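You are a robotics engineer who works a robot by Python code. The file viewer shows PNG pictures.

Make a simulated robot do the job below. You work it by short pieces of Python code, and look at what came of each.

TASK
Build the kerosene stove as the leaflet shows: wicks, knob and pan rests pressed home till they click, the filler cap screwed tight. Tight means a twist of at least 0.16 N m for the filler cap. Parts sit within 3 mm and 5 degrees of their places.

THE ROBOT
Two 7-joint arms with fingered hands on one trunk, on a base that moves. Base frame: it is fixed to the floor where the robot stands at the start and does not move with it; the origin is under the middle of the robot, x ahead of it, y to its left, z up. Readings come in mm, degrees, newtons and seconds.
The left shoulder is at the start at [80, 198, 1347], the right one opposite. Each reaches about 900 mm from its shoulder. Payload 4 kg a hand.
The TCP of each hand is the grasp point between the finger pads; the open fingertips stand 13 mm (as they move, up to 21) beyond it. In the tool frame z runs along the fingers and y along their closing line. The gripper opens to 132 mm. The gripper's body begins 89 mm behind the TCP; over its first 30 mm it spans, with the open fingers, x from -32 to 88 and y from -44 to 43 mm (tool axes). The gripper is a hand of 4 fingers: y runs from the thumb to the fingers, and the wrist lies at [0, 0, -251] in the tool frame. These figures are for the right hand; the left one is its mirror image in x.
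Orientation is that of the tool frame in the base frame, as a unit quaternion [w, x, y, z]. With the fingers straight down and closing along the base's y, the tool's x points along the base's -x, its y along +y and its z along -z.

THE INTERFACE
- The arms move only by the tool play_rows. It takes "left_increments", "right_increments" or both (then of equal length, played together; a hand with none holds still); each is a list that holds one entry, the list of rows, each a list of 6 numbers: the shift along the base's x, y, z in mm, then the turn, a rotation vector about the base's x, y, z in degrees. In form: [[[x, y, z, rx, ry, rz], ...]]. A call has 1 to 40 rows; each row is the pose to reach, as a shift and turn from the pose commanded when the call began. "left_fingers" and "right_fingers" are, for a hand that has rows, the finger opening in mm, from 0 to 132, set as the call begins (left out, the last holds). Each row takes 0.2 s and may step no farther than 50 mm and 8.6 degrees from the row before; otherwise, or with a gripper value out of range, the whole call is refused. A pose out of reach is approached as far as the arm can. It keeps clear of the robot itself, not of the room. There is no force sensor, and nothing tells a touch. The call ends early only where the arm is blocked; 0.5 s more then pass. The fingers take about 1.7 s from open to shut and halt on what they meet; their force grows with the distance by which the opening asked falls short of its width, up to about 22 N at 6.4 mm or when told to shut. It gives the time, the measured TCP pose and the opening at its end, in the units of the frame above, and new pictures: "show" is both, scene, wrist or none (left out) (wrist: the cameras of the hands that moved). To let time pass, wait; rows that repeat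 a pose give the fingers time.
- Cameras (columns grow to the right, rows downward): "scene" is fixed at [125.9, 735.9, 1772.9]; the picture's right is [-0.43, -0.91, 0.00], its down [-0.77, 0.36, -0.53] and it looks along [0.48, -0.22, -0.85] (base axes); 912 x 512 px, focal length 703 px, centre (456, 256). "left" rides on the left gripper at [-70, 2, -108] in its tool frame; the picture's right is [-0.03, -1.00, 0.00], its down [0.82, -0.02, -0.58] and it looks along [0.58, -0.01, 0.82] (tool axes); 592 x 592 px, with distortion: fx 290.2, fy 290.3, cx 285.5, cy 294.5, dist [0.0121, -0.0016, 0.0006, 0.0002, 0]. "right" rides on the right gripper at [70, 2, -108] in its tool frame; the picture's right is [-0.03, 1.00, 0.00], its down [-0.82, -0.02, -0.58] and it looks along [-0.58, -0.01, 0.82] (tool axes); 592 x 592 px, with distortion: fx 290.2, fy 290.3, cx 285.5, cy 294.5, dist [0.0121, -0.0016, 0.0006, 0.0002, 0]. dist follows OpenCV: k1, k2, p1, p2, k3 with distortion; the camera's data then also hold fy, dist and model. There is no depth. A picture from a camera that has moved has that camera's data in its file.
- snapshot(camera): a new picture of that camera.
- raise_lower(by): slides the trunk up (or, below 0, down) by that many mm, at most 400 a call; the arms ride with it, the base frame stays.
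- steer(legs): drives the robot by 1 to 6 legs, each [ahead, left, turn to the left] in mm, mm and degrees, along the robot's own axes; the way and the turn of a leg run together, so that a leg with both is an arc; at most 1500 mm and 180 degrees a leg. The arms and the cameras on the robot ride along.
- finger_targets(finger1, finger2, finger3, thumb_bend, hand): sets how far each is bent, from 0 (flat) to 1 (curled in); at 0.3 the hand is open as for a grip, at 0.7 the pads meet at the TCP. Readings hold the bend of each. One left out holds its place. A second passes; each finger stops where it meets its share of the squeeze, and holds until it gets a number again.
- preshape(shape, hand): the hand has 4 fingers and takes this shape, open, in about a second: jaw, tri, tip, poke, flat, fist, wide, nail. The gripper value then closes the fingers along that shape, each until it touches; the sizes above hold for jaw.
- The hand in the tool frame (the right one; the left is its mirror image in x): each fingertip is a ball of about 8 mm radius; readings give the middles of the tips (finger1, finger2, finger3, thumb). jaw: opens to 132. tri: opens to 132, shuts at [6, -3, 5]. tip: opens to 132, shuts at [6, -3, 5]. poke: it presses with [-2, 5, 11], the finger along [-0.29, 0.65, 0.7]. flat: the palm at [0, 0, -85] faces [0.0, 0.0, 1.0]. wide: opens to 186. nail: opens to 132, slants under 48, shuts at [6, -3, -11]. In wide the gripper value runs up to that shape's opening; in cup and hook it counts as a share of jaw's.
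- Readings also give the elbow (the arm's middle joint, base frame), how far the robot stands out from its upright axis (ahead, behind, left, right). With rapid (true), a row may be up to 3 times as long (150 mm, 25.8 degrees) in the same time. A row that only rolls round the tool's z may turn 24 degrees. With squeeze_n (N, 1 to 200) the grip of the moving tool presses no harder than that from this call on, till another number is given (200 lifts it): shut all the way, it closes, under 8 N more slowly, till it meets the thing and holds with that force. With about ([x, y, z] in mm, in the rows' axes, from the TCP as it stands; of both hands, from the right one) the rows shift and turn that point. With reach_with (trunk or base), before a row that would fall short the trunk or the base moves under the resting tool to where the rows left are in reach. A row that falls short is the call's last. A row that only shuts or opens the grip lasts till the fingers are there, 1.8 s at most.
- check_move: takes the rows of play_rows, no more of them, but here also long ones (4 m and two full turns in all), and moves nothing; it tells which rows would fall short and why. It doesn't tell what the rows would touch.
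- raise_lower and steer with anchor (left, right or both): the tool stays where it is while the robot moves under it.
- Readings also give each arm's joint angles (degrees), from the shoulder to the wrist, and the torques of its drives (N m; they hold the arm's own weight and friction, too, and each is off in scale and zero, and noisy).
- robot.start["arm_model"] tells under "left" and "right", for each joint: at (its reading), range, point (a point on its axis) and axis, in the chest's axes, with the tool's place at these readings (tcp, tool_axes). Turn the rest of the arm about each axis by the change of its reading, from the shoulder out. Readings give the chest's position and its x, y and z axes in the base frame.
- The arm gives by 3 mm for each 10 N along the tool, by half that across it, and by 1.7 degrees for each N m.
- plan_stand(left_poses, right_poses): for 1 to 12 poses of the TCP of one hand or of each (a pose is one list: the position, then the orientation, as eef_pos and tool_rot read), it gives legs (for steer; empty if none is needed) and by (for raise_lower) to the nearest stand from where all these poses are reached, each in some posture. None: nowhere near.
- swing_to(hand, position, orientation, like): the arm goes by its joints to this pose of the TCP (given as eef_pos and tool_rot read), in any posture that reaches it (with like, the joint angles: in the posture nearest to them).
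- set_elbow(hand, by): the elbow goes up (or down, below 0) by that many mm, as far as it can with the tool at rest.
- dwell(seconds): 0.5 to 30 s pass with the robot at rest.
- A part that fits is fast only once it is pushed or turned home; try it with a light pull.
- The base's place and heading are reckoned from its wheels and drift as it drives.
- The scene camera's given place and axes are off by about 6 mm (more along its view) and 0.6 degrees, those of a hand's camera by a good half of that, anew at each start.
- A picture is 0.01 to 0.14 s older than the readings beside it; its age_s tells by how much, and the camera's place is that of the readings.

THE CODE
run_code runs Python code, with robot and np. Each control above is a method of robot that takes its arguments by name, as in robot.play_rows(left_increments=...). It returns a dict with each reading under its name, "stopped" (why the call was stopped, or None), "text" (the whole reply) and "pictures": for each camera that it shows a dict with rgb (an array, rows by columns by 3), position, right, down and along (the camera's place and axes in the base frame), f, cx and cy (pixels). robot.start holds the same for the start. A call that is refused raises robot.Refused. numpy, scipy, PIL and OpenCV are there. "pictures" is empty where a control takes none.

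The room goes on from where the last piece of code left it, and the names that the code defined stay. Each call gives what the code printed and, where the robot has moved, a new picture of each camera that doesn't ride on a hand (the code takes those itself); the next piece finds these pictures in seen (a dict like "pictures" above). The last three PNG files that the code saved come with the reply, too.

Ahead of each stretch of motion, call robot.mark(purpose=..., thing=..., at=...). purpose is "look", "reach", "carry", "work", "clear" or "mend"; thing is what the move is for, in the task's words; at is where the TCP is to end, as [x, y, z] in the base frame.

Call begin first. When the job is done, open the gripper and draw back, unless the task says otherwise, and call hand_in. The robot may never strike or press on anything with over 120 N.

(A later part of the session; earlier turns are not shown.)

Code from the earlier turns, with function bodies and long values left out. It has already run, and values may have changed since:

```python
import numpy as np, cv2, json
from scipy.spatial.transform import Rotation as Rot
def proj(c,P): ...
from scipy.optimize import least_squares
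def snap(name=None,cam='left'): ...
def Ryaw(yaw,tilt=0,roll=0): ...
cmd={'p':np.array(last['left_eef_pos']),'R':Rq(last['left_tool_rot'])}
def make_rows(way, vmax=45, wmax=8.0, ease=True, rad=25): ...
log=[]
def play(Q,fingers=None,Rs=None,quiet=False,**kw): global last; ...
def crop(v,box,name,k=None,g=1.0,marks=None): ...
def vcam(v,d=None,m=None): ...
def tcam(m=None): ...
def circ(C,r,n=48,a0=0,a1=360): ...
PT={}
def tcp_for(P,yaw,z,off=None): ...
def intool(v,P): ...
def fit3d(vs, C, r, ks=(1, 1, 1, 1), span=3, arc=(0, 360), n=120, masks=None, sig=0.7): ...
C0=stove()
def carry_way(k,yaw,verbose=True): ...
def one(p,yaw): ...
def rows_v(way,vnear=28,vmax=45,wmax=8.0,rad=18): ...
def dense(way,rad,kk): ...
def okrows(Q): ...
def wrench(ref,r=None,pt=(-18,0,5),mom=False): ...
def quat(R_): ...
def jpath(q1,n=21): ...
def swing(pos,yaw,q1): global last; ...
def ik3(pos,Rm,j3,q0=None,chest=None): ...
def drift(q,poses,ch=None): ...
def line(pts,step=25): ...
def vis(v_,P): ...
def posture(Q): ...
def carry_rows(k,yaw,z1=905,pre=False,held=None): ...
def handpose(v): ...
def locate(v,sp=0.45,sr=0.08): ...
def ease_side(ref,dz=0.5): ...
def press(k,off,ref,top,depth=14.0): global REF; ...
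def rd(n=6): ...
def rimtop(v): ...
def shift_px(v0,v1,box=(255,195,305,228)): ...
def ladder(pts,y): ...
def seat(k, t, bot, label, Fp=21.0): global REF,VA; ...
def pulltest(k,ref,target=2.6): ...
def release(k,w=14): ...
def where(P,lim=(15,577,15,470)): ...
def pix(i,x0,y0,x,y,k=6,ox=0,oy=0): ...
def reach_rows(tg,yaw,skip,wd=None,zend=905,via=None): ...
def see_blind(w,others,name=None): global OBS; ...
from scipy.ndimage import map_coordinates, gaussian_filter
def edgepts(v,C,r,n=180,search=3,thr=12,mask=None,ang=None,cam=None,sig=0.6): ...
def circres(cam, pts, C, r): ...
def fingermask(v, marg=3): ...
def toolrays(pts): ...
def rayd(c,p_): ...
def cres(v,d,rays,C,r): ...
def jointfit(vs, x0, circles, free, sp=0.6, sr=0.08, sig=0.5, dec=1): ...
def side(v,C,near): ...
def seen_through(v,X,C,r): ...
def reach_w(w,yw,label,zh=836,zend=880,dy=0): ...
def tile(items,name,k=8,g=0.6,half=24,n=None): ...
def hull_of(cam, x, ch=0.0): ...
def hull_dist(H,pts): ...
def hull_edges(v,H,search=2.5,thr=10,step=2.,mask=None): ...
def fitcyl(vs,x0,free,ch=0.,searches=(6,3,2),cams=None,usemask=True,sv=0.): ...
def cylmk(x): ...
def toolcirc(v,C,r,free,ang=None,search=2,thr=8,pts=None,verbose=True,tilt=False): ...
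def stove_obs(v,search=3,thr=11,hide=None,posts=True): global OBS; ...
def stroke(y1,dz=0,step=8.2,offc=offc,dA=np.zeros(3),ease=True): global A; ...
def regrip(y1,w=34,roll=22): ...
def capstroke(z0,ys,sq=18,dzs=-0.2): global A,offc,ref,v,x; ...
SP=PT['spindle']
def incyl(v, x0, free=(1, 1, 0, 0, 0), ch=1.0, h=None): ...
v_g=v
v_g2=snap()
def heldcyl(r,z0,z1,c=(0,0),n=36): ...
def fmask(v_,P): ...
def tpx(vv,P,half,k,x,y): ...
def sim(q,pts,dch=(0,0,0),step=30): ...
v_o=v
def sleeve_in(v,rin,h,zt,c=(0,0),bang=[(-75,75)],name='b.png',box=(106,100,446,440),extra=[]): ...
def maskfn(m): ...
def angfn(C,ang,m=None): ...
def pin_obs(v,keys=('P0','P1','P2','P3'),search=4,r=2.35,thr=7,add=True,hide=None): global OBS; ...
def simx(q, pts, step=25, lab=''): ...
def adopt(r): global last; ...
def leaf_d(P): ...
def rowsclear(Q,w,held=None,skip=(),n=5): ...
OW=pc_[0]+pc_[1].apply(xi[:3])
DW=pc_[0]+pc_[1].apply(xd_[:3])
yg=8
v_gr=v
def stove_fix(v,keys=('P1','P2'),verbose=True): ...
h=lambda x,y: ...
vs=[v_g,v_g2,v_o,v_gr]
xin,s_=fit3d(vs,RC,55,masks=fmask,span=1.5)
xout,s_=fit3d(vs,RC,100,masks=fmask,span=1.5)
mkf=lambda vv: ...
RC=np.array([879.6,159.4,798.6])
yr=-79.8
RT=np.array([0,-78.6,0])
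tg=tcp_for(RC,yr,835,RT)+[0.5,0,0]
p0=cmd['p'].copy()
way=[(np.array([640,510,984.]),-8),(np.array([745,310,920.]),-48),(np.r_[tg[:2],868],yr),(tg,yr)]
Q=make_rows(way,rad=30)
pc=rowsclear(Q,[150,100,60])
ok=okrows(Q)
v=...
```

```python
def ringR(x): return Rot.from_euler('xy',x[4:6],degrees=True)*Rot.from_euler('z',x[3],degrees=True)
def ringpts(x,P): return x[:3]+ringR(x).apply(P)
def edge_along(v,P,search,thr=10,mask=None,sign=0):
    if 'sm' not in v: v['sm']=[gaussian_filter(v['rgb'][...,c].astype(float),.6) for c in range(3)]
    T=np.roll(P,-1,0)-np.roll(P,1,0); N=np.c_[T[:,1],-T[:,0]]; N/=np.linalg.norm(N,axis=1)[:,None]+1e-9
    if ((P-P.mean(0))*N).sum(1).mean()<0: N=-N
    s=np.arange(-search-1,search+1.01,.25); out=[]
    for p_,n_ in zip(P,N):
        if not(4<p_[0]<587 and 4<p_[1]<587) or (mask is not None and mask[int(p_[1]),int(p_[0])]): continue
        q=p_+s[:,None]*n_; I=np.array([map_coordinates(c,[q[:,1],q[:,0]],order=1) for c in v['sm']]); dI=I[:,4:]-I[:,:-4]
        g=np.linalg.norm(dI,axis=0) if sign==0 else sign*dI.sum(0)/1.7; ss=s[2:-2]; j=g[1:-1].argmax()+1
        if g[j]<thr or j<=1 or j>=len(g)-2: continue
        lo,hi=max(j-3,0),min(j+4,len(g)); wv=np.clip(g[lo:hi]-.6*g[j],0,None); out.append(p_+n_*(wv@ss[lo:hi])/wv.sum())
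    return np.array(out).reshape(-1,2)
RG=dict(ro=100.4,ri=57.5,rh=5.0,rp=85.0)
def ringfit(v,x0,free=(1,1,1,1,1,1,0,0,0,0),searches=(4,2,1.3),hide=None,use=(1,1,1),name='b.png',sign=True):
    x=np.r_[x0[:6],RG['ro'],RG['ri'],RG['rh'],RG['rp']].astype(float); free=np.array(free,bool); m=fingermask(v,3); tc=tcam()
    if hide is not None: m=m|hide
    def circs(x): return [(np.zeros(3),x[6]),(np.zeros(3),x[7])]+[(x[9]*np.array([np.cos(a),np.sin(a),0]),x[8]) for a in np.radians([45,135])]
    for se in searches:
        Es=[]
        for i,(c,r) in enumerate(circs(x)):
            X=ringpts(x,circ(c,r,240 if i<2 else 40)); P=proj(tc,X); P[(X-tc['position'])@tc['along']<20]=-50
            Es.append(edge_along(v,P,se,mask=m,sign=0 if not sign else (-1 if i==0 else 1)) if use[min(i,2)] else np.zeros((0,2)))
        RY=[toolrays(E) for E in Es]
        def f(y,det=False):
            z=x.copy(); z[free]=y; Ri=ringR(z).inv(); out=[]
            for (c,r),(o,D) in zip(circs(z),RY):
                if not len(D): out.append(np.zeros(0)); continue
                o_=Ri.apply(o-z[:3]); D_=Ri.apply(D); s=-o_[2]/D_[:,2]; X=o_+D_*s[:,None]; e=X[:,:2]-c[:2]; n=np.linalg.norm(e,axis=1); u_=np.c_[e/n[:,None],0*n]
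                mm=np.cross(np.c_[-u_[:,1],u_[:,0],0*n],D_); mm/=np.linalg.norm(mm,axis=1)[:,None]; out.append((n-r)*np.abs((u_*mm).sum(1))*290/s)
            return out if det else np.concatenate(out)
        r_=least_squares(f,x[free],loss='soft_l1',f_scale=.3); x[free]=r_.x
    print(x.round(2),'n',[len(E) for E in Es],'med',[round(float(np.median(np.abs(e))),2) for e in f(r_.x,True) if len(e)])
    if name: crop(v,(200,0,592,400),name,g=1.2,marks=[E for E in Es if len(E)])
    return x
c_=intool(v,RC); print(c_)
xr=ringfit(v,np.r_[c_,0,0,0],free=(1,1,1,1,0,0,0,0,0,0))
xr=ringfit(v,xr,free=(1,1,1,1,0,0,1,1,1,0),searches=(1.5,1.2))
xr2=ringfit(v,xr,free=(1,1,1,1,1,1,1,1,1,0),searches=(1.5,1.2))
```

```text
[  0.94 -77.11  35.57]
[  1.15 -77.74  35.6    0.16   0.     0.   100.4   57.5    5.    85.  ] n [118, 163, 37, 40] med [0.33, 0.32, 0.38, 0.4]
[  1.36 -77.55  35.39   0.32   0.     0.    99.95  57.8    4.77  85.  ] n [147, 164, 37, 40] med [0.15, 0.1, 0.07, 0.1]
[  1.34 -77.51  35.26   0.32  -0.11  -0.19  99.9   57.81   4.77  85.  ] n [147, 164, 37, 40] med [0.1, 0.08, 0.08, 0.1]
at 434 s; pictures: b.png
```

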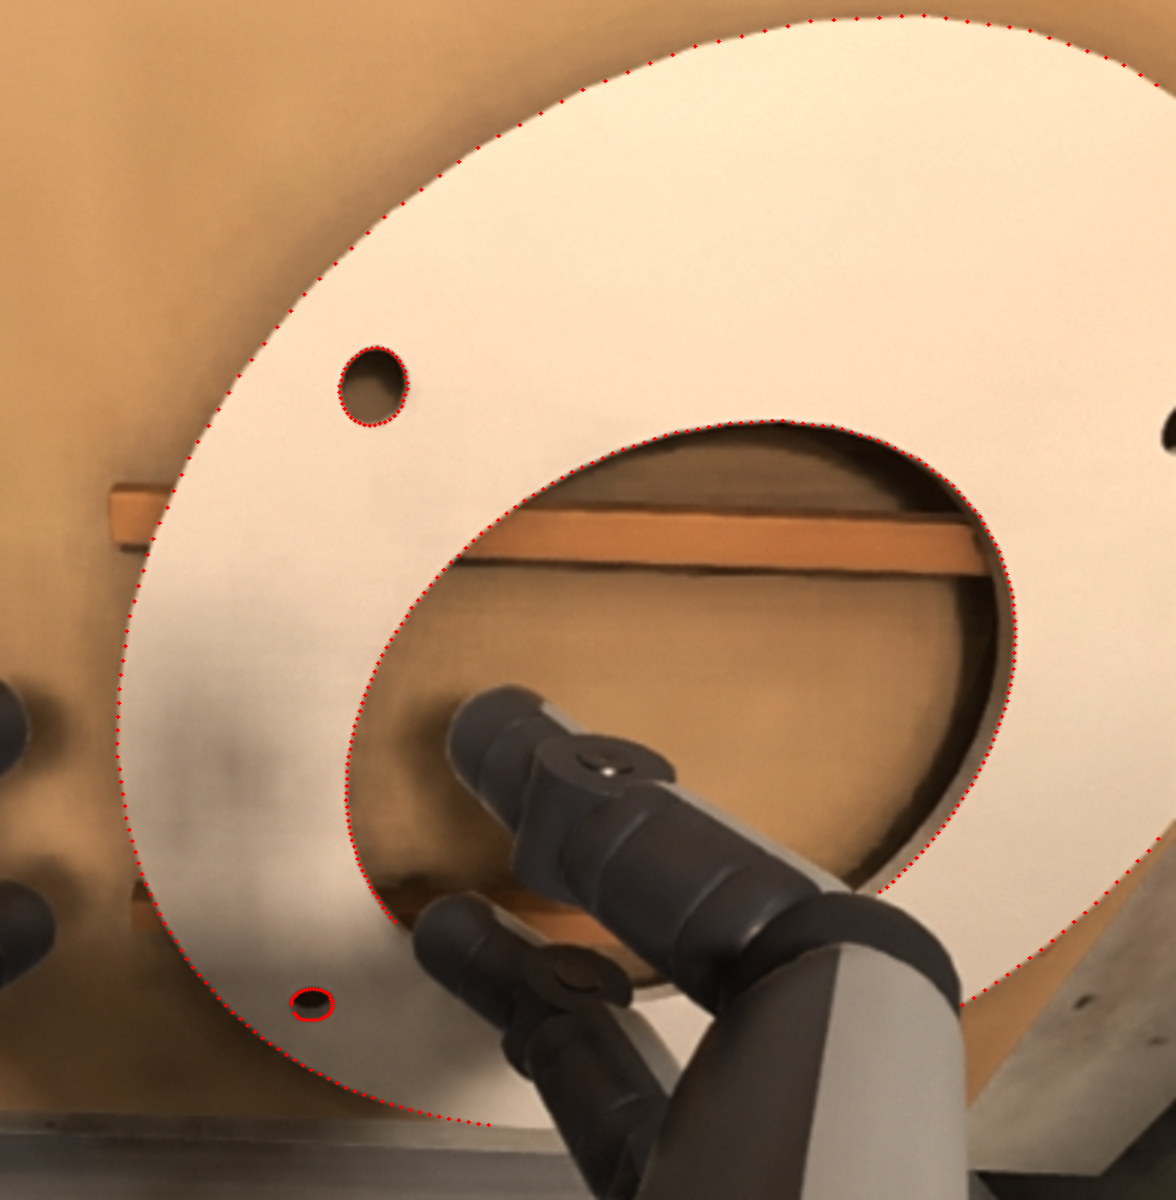

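```python
RG.update(ro=99.9,ri=57.8,rh=4.77)
p=cmd['p']+Ryaw(yr).apply([1.3,-1.1,0])
play(ladder([p+[0,0,-11],p+[0,0,-23],p+[0,0,-29],p+[0,0,-31]],yr),fingers=55); ref=log[-1]
v=snap(); v_r2=v; xr=ringfit(v,[0,-76.4,4.3,.3,0,0],name=None)
if 3<xr[2]<4.9 and abs(xr[1]+76.4)<2:
    play(ladder([cmd['p']],yr),fingers=28,squeeze_n=20); print(wrench(ref,pt=(0,0,5)))
    v=snap('a.png'); xr=ringfit(v,xr)
```

```text
t 434.6 stop None tcp [803.2, 145.5, 803.0] err [-0.86  1.1  -1.  ] yaw -79.7 zax [0.23 0.1 ] w 55.3 bend [0.54, 0.53, 0.53, 0.53]
   tips [[-18.9, 34.7, 5.5], [16.9, 35.9, 4.9], [17.8, -35.0, 5.1], [-18.3, -34.8, 4.8]] j [16.1, 28.5, 7.4, 39.8, 153.4, 90.0, -1.7] tq [0.87, 19.67, 14.84, 6.61, -0.1, 0.09, 0.09] chest z 1430.3
[  0.11 -76.26   4.08   0.32  -0.09  -0.12  99.9   57.8    4.77  85.  ] n [110, 160, 40, 40] med [0.1, 0.07, 0.1, 0.17]
t 435.7 stop None tcp [803.4, 144.9, 802.5] err [-0.66  0.5  -1.5 ] yaw -79.7 zax [0.07 0.09] w 39.2 bend [0.59, 0.59, 0.59, 0.58]
   tips [[-17.7, 25.3, 3.8], [18.0, 25.8, 3.9], [17.8, -26.8, 4.9], [-18.2, -26.2, 3.7]] j [16.1, 28.4, 7.4, 39.9, 153.3, 90.0, -1.6] tq [1.02, 21.17, 14.99, 6.41, -0.16, 0.05, 0.05] chest z 1430.3
[-0.19 -0.18 -0.41]
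[  0.81 -75.51   3.29   0.7   -0.27  -0.15  99.9   57.8    4.77  85.  ] n [88, 124, 40, 40] med [0.09, 0.06, 0.12, 0.13]
at 436 s; pictures: scene, a.png, b.png
```

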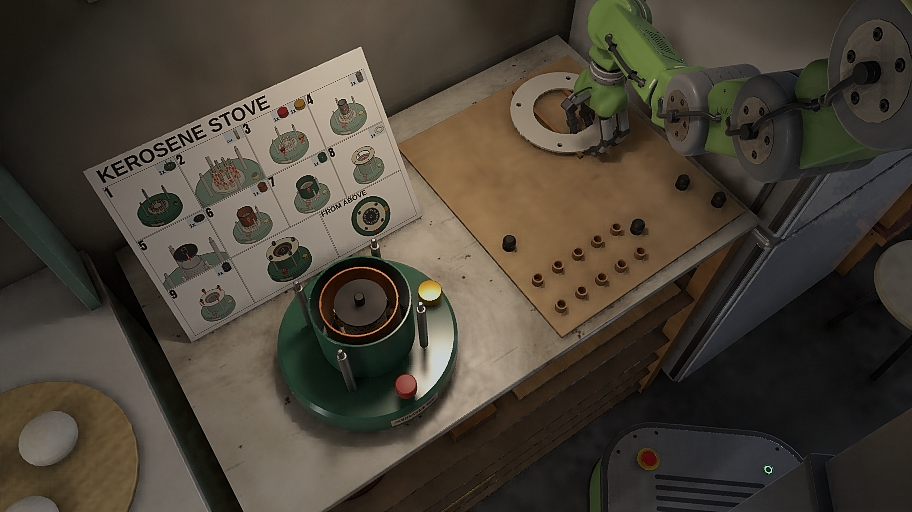

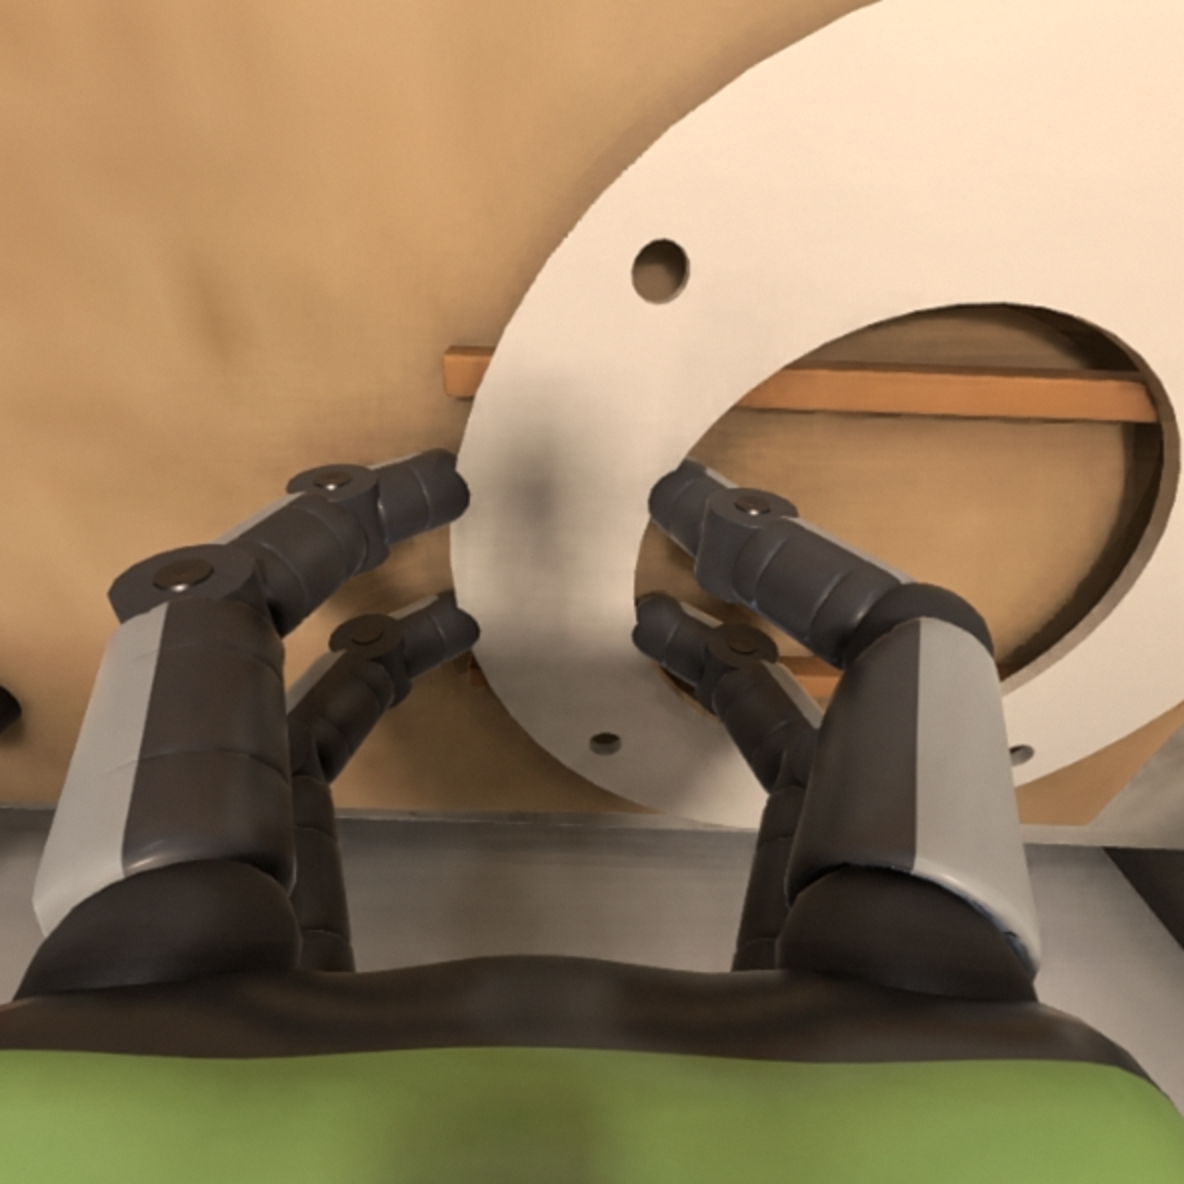

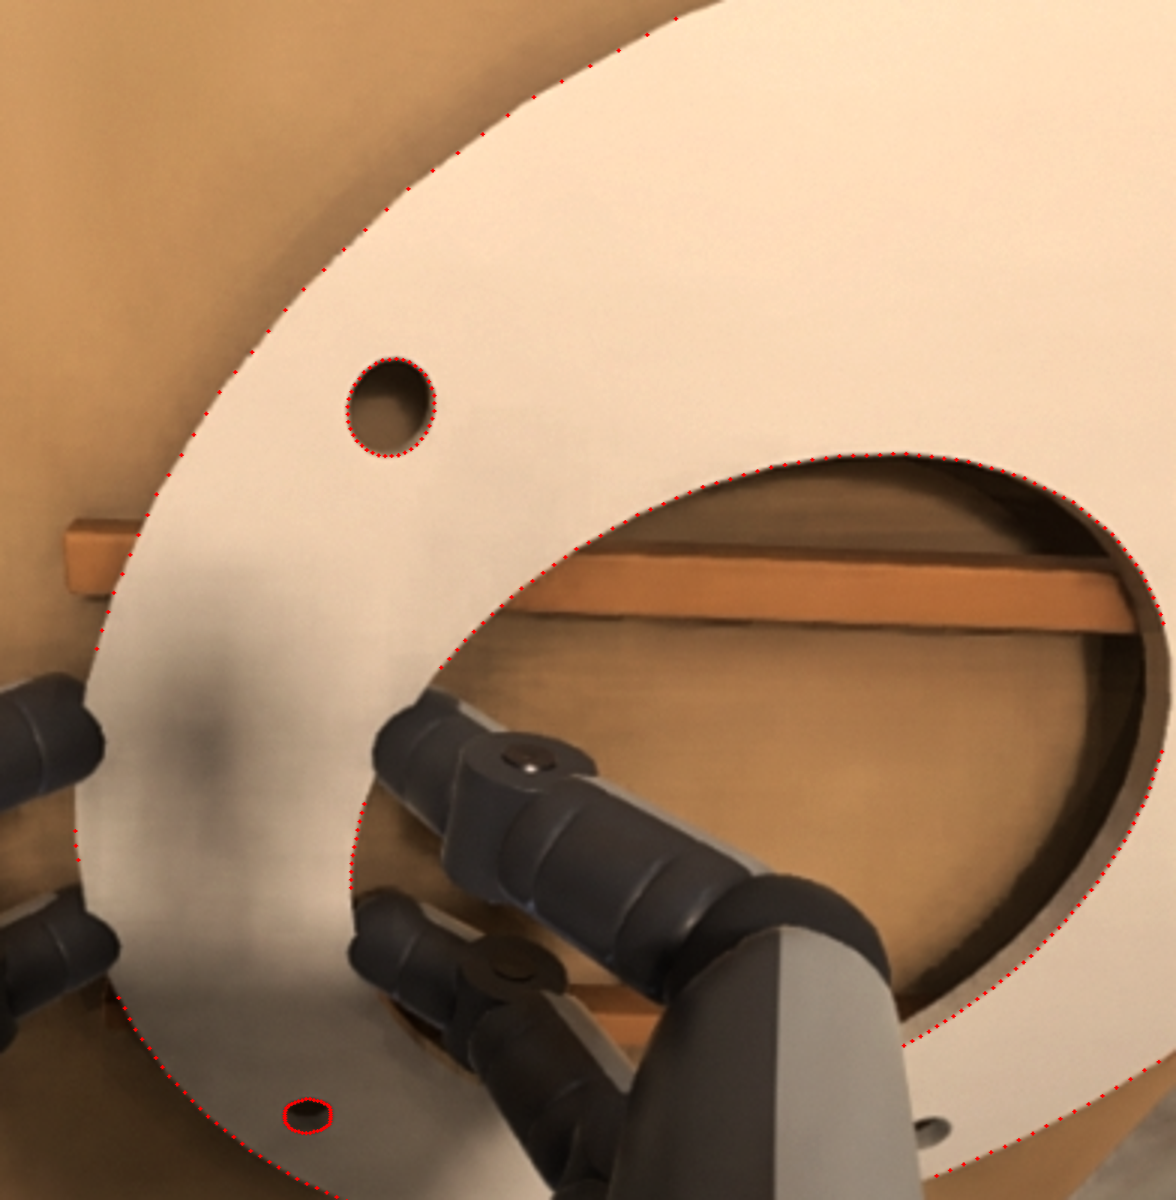

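```python
p0=cmd['p'].copy()
robot.mark(purpose='carry',thing='the top ring',at=[520.5,648.0,946.0])
play(ladder([p0+[0,0,3],p0+[0,0,9],p0+[0,0,16]],yr)); print(wrench(ref,pt=(0,-40,5)))
v=snap('a.png'); v_r3=v; xr3=ringfit(v,xr+np.r_[0,0,1.5,0,-1,0,0,0,0,0],searches=(8,4,2,1.3))
```

```text
t 436.8 stop None tcp [803.2, 145.8, 819.7] err [-0.86  1.4  -0.3 ] yaw -79.6 zax [-0.16 -0.01] w 39.3 bend [0.6, 0.6, 0.59, 0.58]
   tips [[-17.7, 25.3, 3.8], [18.0, 25.8, 3.9], [17.8, -26.8, 4.9], [-18.2, -26.2, 3.7]] j [16.2, 25.8, 10.7, 43.0, 151.3, 95.3, -4.1] tq [1.11, 21.94, 15.45, 7.07, -0.12, -0.22, 0.17] chest z 1430.3
[ 0.4  -1.28 -0.58]
[  0.98 -75.72   5.05   0.84  -1.57   0.04  99.9   57.8    4.77  85.  ] n [90, 136, 40, 30] med [0.11, 0.06, 0.12, 0.09]
at 437 s; pictures: scene, a.png, b.png
```

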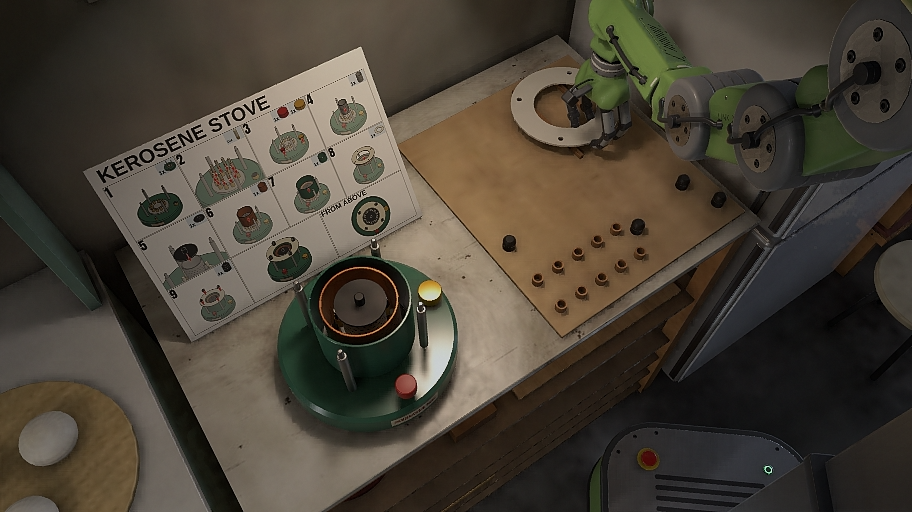

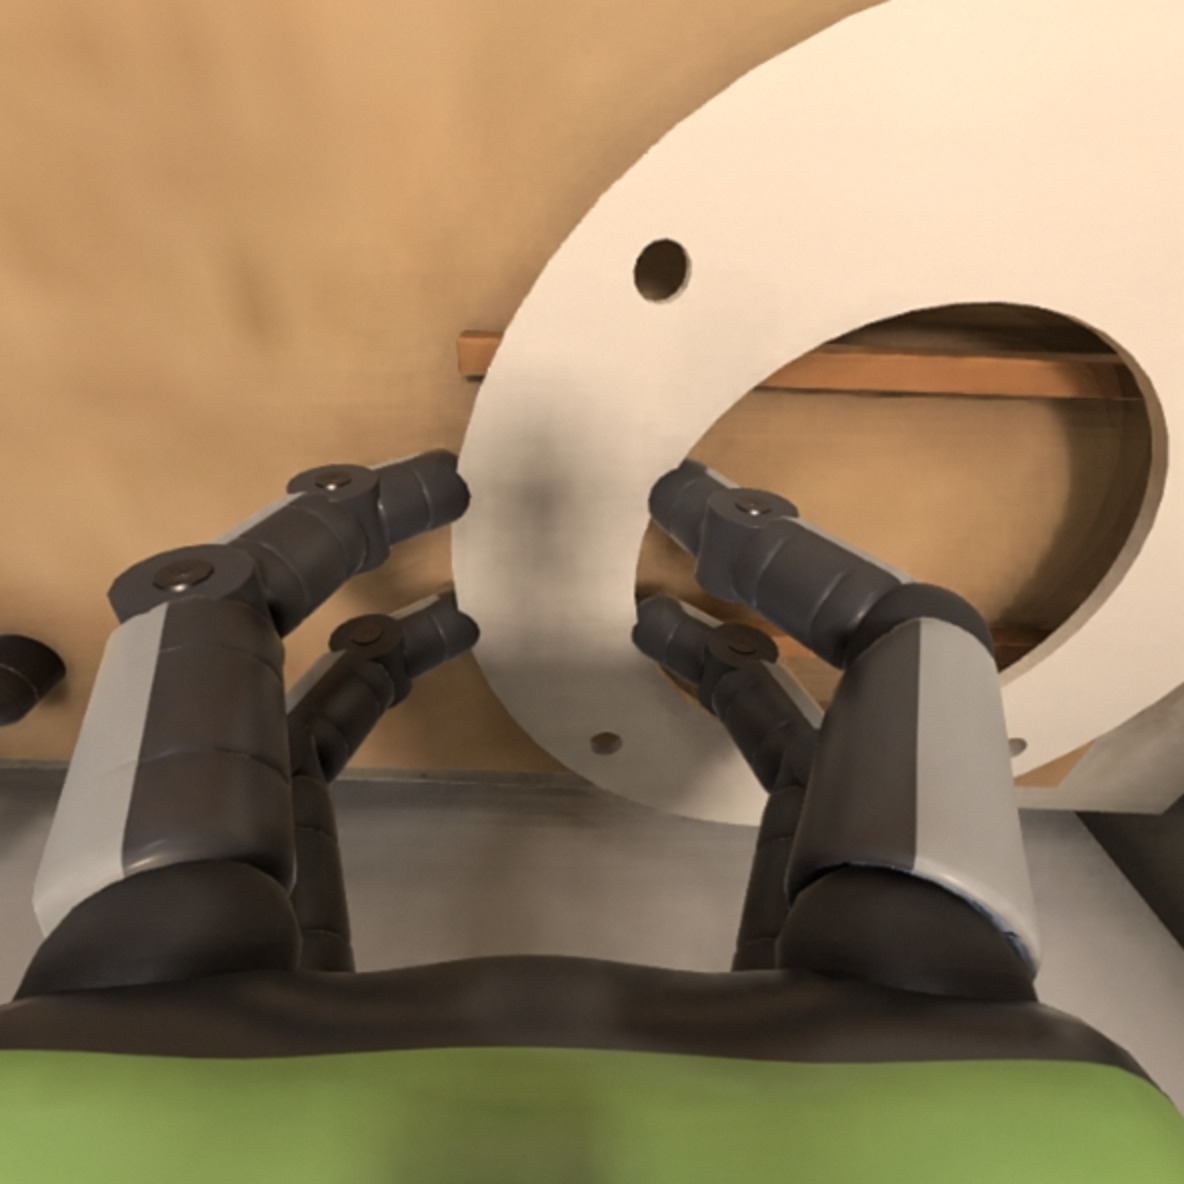

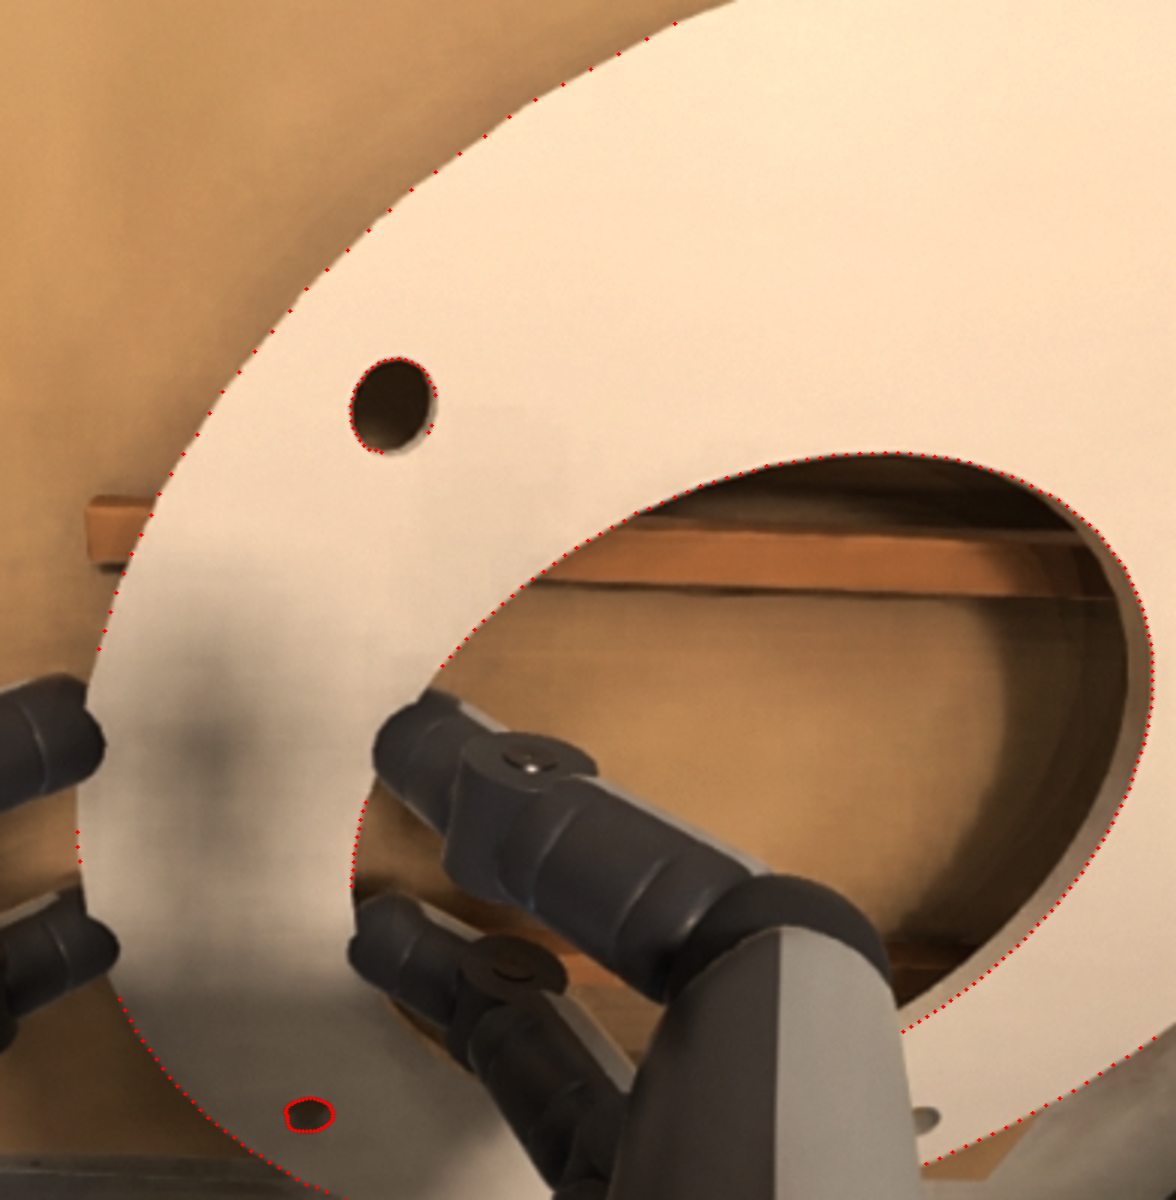

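```python
def heldring(x): return np.c_[ringpts(x,np.vstack([circ([0,0,2.],r_,72) for r_ in (60,79,98)])),np.full(216,2.2)]
yp=-80.5; tg=tcp_for(C0,yp,979,xr3[:3])+[1.2,0,0]; print(tg)
way=[(np.array([790,160,850.]),yr),(np.array([660,330,945.]),yr),(np.array([585,470,982.]),yp)]
Q=make_rows(way,rad=35,vmax=32); pc=rowsclear(Q,[40],held=heldring(xr3)); ok=okrows(Q); print(len(Q),pc,ok,posture(np.vstack([Q,np.r_[tg,yp],np.r_[tg[:2],945,yp]])))
```

```text
[522.46 647.75 979.  ]
16 [(28.7, 'P3'), (43.8, 'sleeve'), (56.2, 'P2'), (88.0, 'dknob'), (89.0, 'leaflet')] ok zone j1-3 [ 47. -26.  52.] | j4 min 46 j6 max 143 j7 -103..-6 | end [ 93.  -7.  50.  59. 134. 128. -98.]
at 437 s; pictures: scene
```

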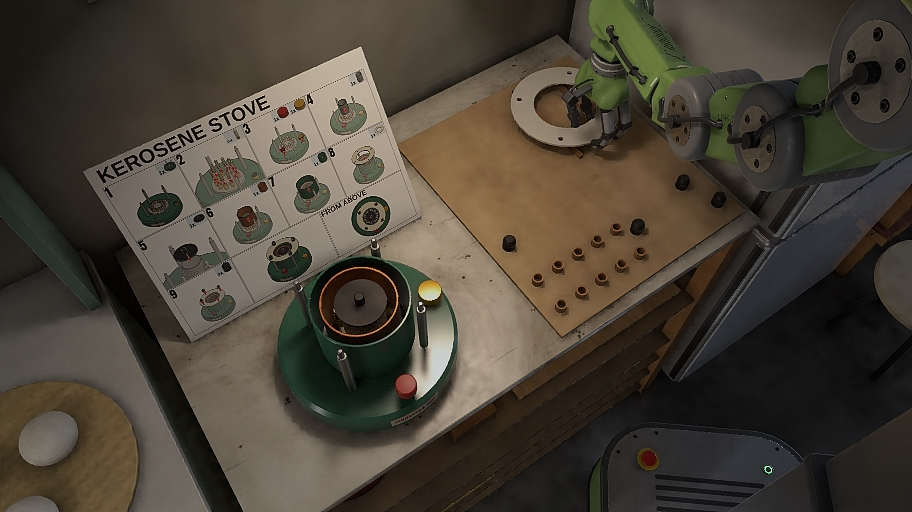

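```python
way=[(np.array([792,162,850.]),yr),(np.array([695,330,945.]),yr),(np.array([622,470,982.]),yp)]
Q=make_rows(way,rad=35,vmax=32); pc=rowsclear(Q,[40],held=heldring(xr3)); ok=okrows(Q); print(len(Q),pc,ok,posture(np.vstack([Q,np.r_[560,590,981,yp],np.r_[tg,yp],np.r_[tg[:2],945,yp]])))
play(Q); v=snap('a.png'); v_r4=v; xr4=ringfit(v,xr3,searches=(8,4,2,1.3),sign=False)
```

```text
15 [(32.2, 'P3'), (53.0, 'sleeve'), (62.3, 'leaflet'), (83.1, 'P2'), (102.7, 'dknob')] ok zone j1-3 [ 50. -20.  52.] | j4 min 46 j6 max 143 j7 -103..-6 | end [ 93.  -7.  50.  59. 134. 128. -99.]
t 440.1 stop None tcp [620.6, 472.0, 980.9] err [-1.4  2.  -1.1] yaw -80.2 zax [-0.09  0.07] w 39.4 bend [0.6, 0.6, 0.59, 0.58]
   tips [[-17.7, 25.3, 3.8], [18.0, 25.8, 3.9], [17.8, -26.8, 4.9], [-19.1, -25.5, 4.4]] j [64.7, -23.7, 59.9, 74.2, 124.0, 142.9, -80.4] tq [0.53, 9.85, 16.33, 7.21, -0.09, -0.03, 0.12] chest z 1428.0
[  0.72 -75.78   5.57   0.76  -1.92  -0.02  99.9   57.8    4.77  85.  ] n [93, 134, 40, 39] med [0.11, 0.1, 0.07, 0.2]
at 440 s; pictures: scene, a.png, b.png
```

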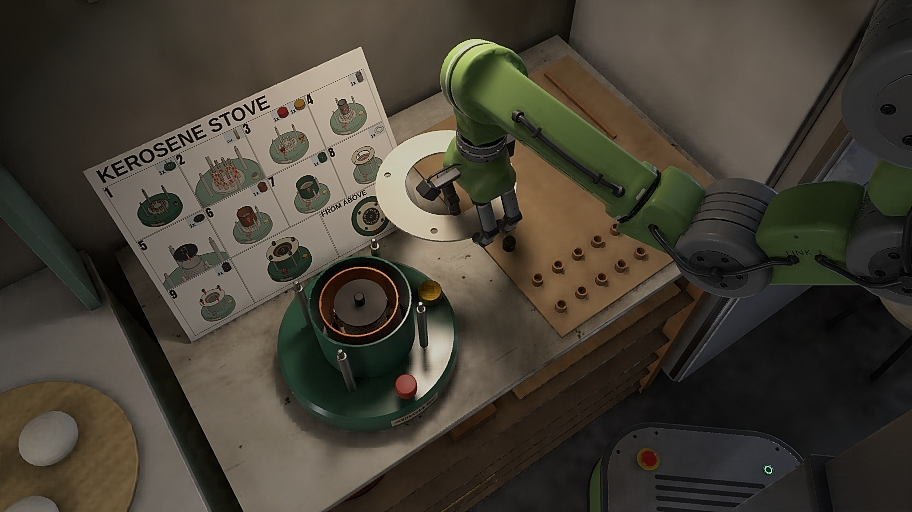

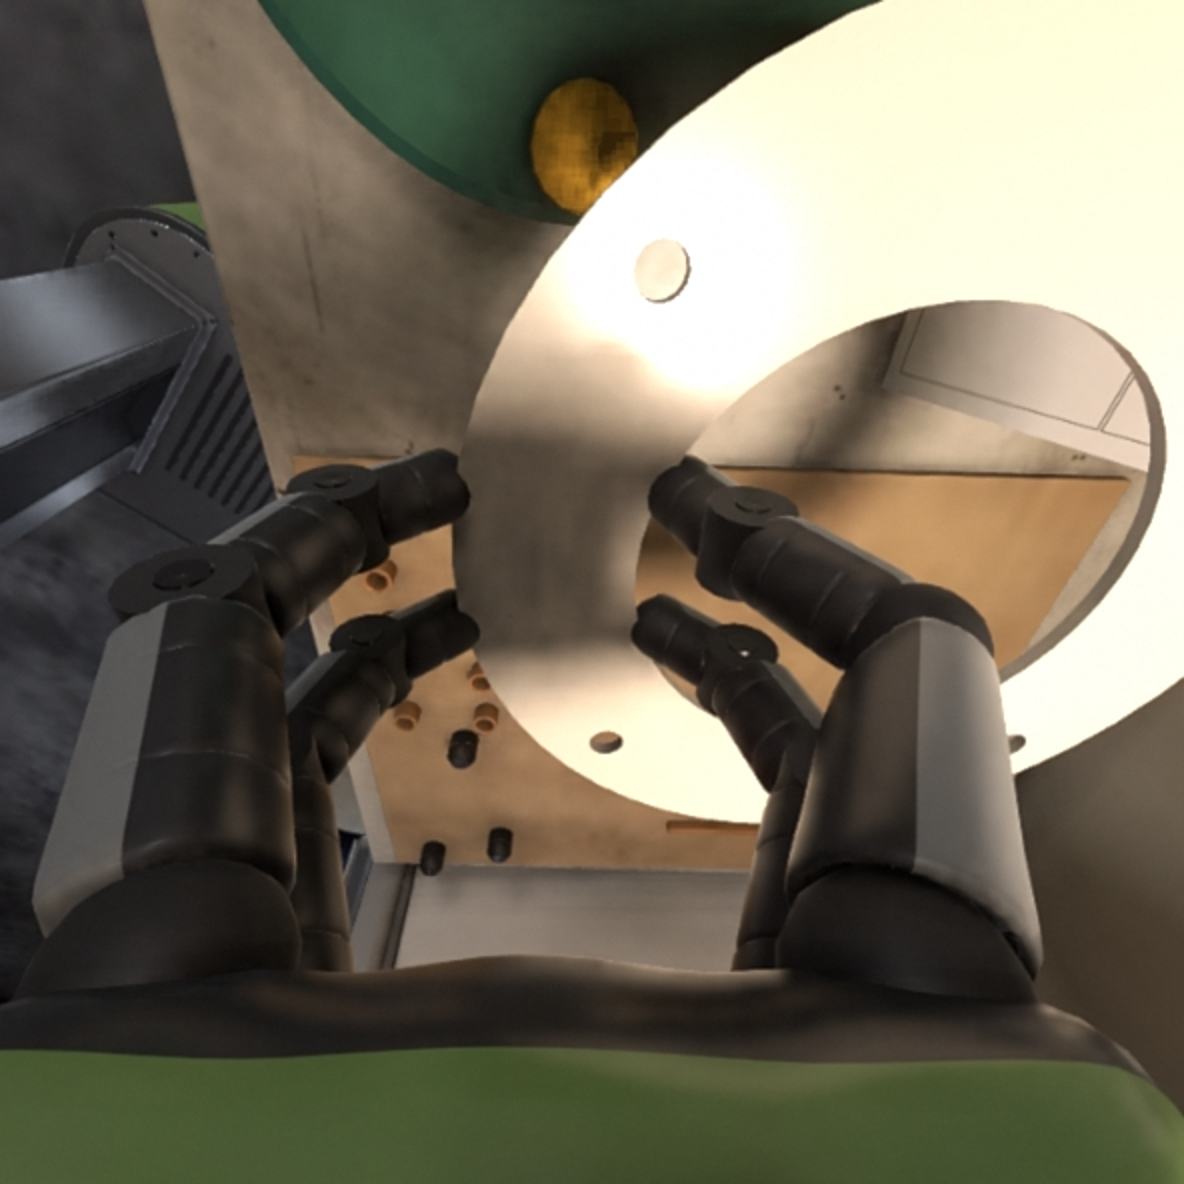

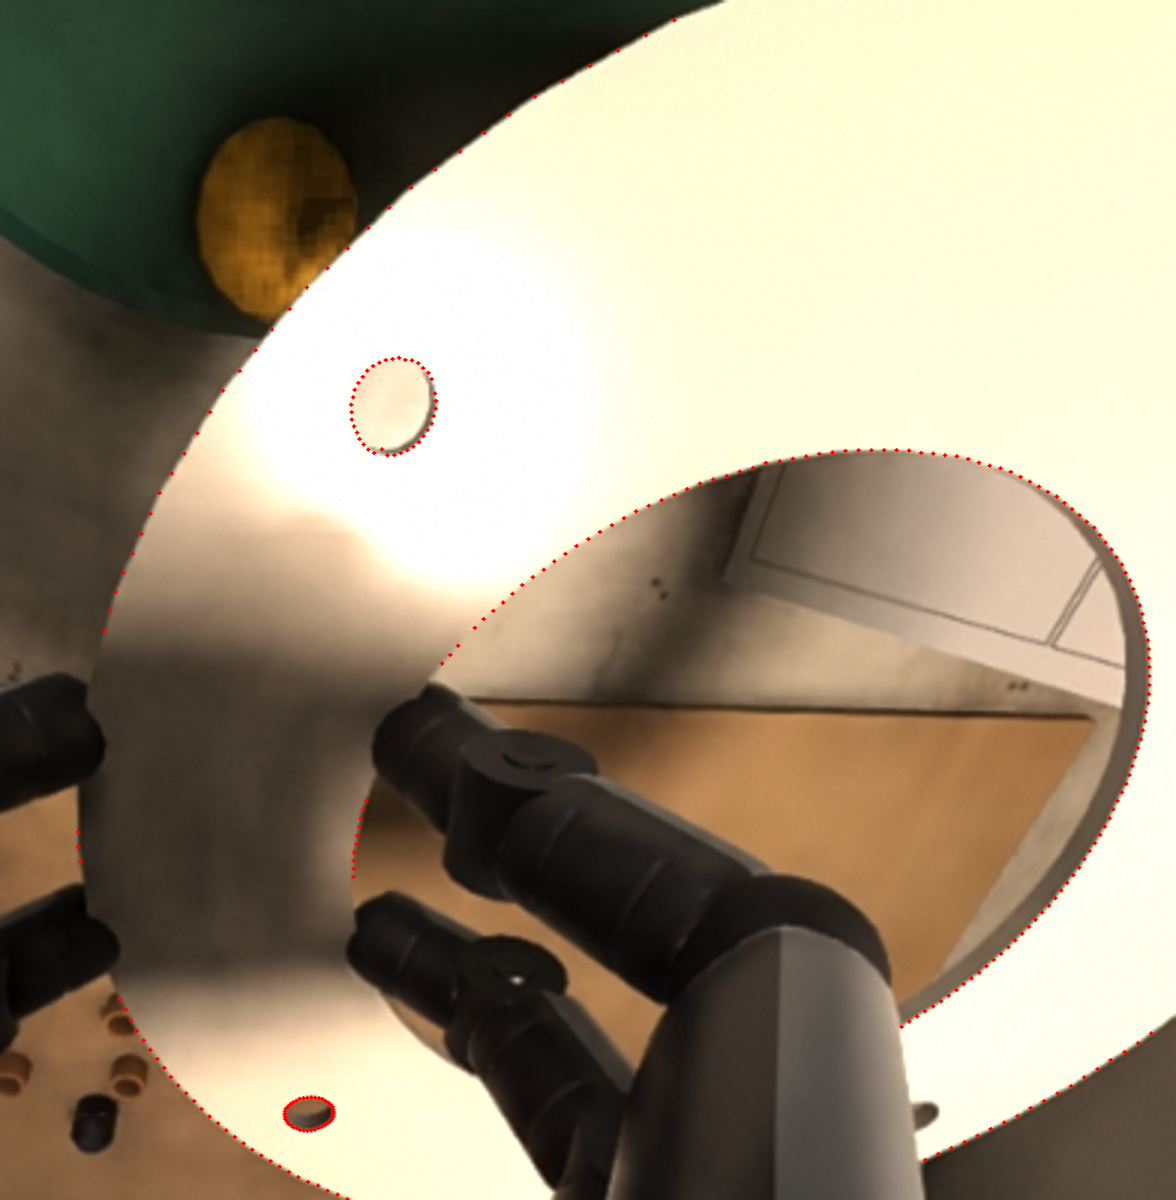

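```python
tg=tcp_for(C0,yp,973,xr4[:3])+[1.2,0,0]
way=[(np.array([560,590,982.]),yp),(np.r_[tg[:2],981],yp),(tg,yp)]
Q=make_rows(way,rad=8,vmax=32); pc=rowsclear(Q,[40],held=heldring(xr4)); ok=okrows(Q); print(len(Q),pc,ok,posture(Q))
play(Q); ref=log[-1]; v=snap('a.png'); v_r5=v; xr5=ringfit(v,xr4,searches=(3,2,1.3),sign=False,name=None)
cam=vcam(v)
crop(v,(200,0,592,400),'b.png',g=1,marks=[proj(cam,circ(PT['P%d'%k],2.4,16)) for k in range(4)]+[(proj(cam,circ(DW,35.7,40)),(0,255,0)),(proj(cam,circ(OW,50.6,40)),(0,255,0)),(proj(cam,circ(np.r_[SP[:2],861],14.7,40)),(0,255,0))])
```

```text
9 [(6.9, 'P0'), (6.9, 'P3'), (10.6, 'P1'), (10.6, 'P2'), (25.5, 'sleeve')] ok zone j1-3 [ 66. -24.  60.] | j4 min 58 j6 max 143 j7 -103..-82 | end [  93.   -9.   56.   59.  130.  134. -103.]
t 442.8 stop None tcp [520.2, 649.0, 972.5] err [-2.25  1.51 -0.5 ] yaw -80.2 zax [-0.09  0.07] w 39.3 bend [0.6, 0.6, 0.59, 0.58]
   tips [[-17.7, 25.3, 3.8], [18.0, 25.8, 3.9], [17.8, -26.8, 4.9], [-19.1, -25.5, 4.4]] j [93.0, -8.6, 55.9, 58.8, 130.1, 134.3, -102.4] tq [0.85, 14.86, 17.42, 7.61, 0.02, 0.07, 0.1] chest z 1428.6
[  1.02 -75.82   5.99   0.94  -2.21  -0.28  99.9   57.8    4.77  85.  ] n [89, 131, 40, 35] med [0.17, 0.09, 0.17, 0.28]
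at 443 s; pictures: scene, a.png, b.png
```

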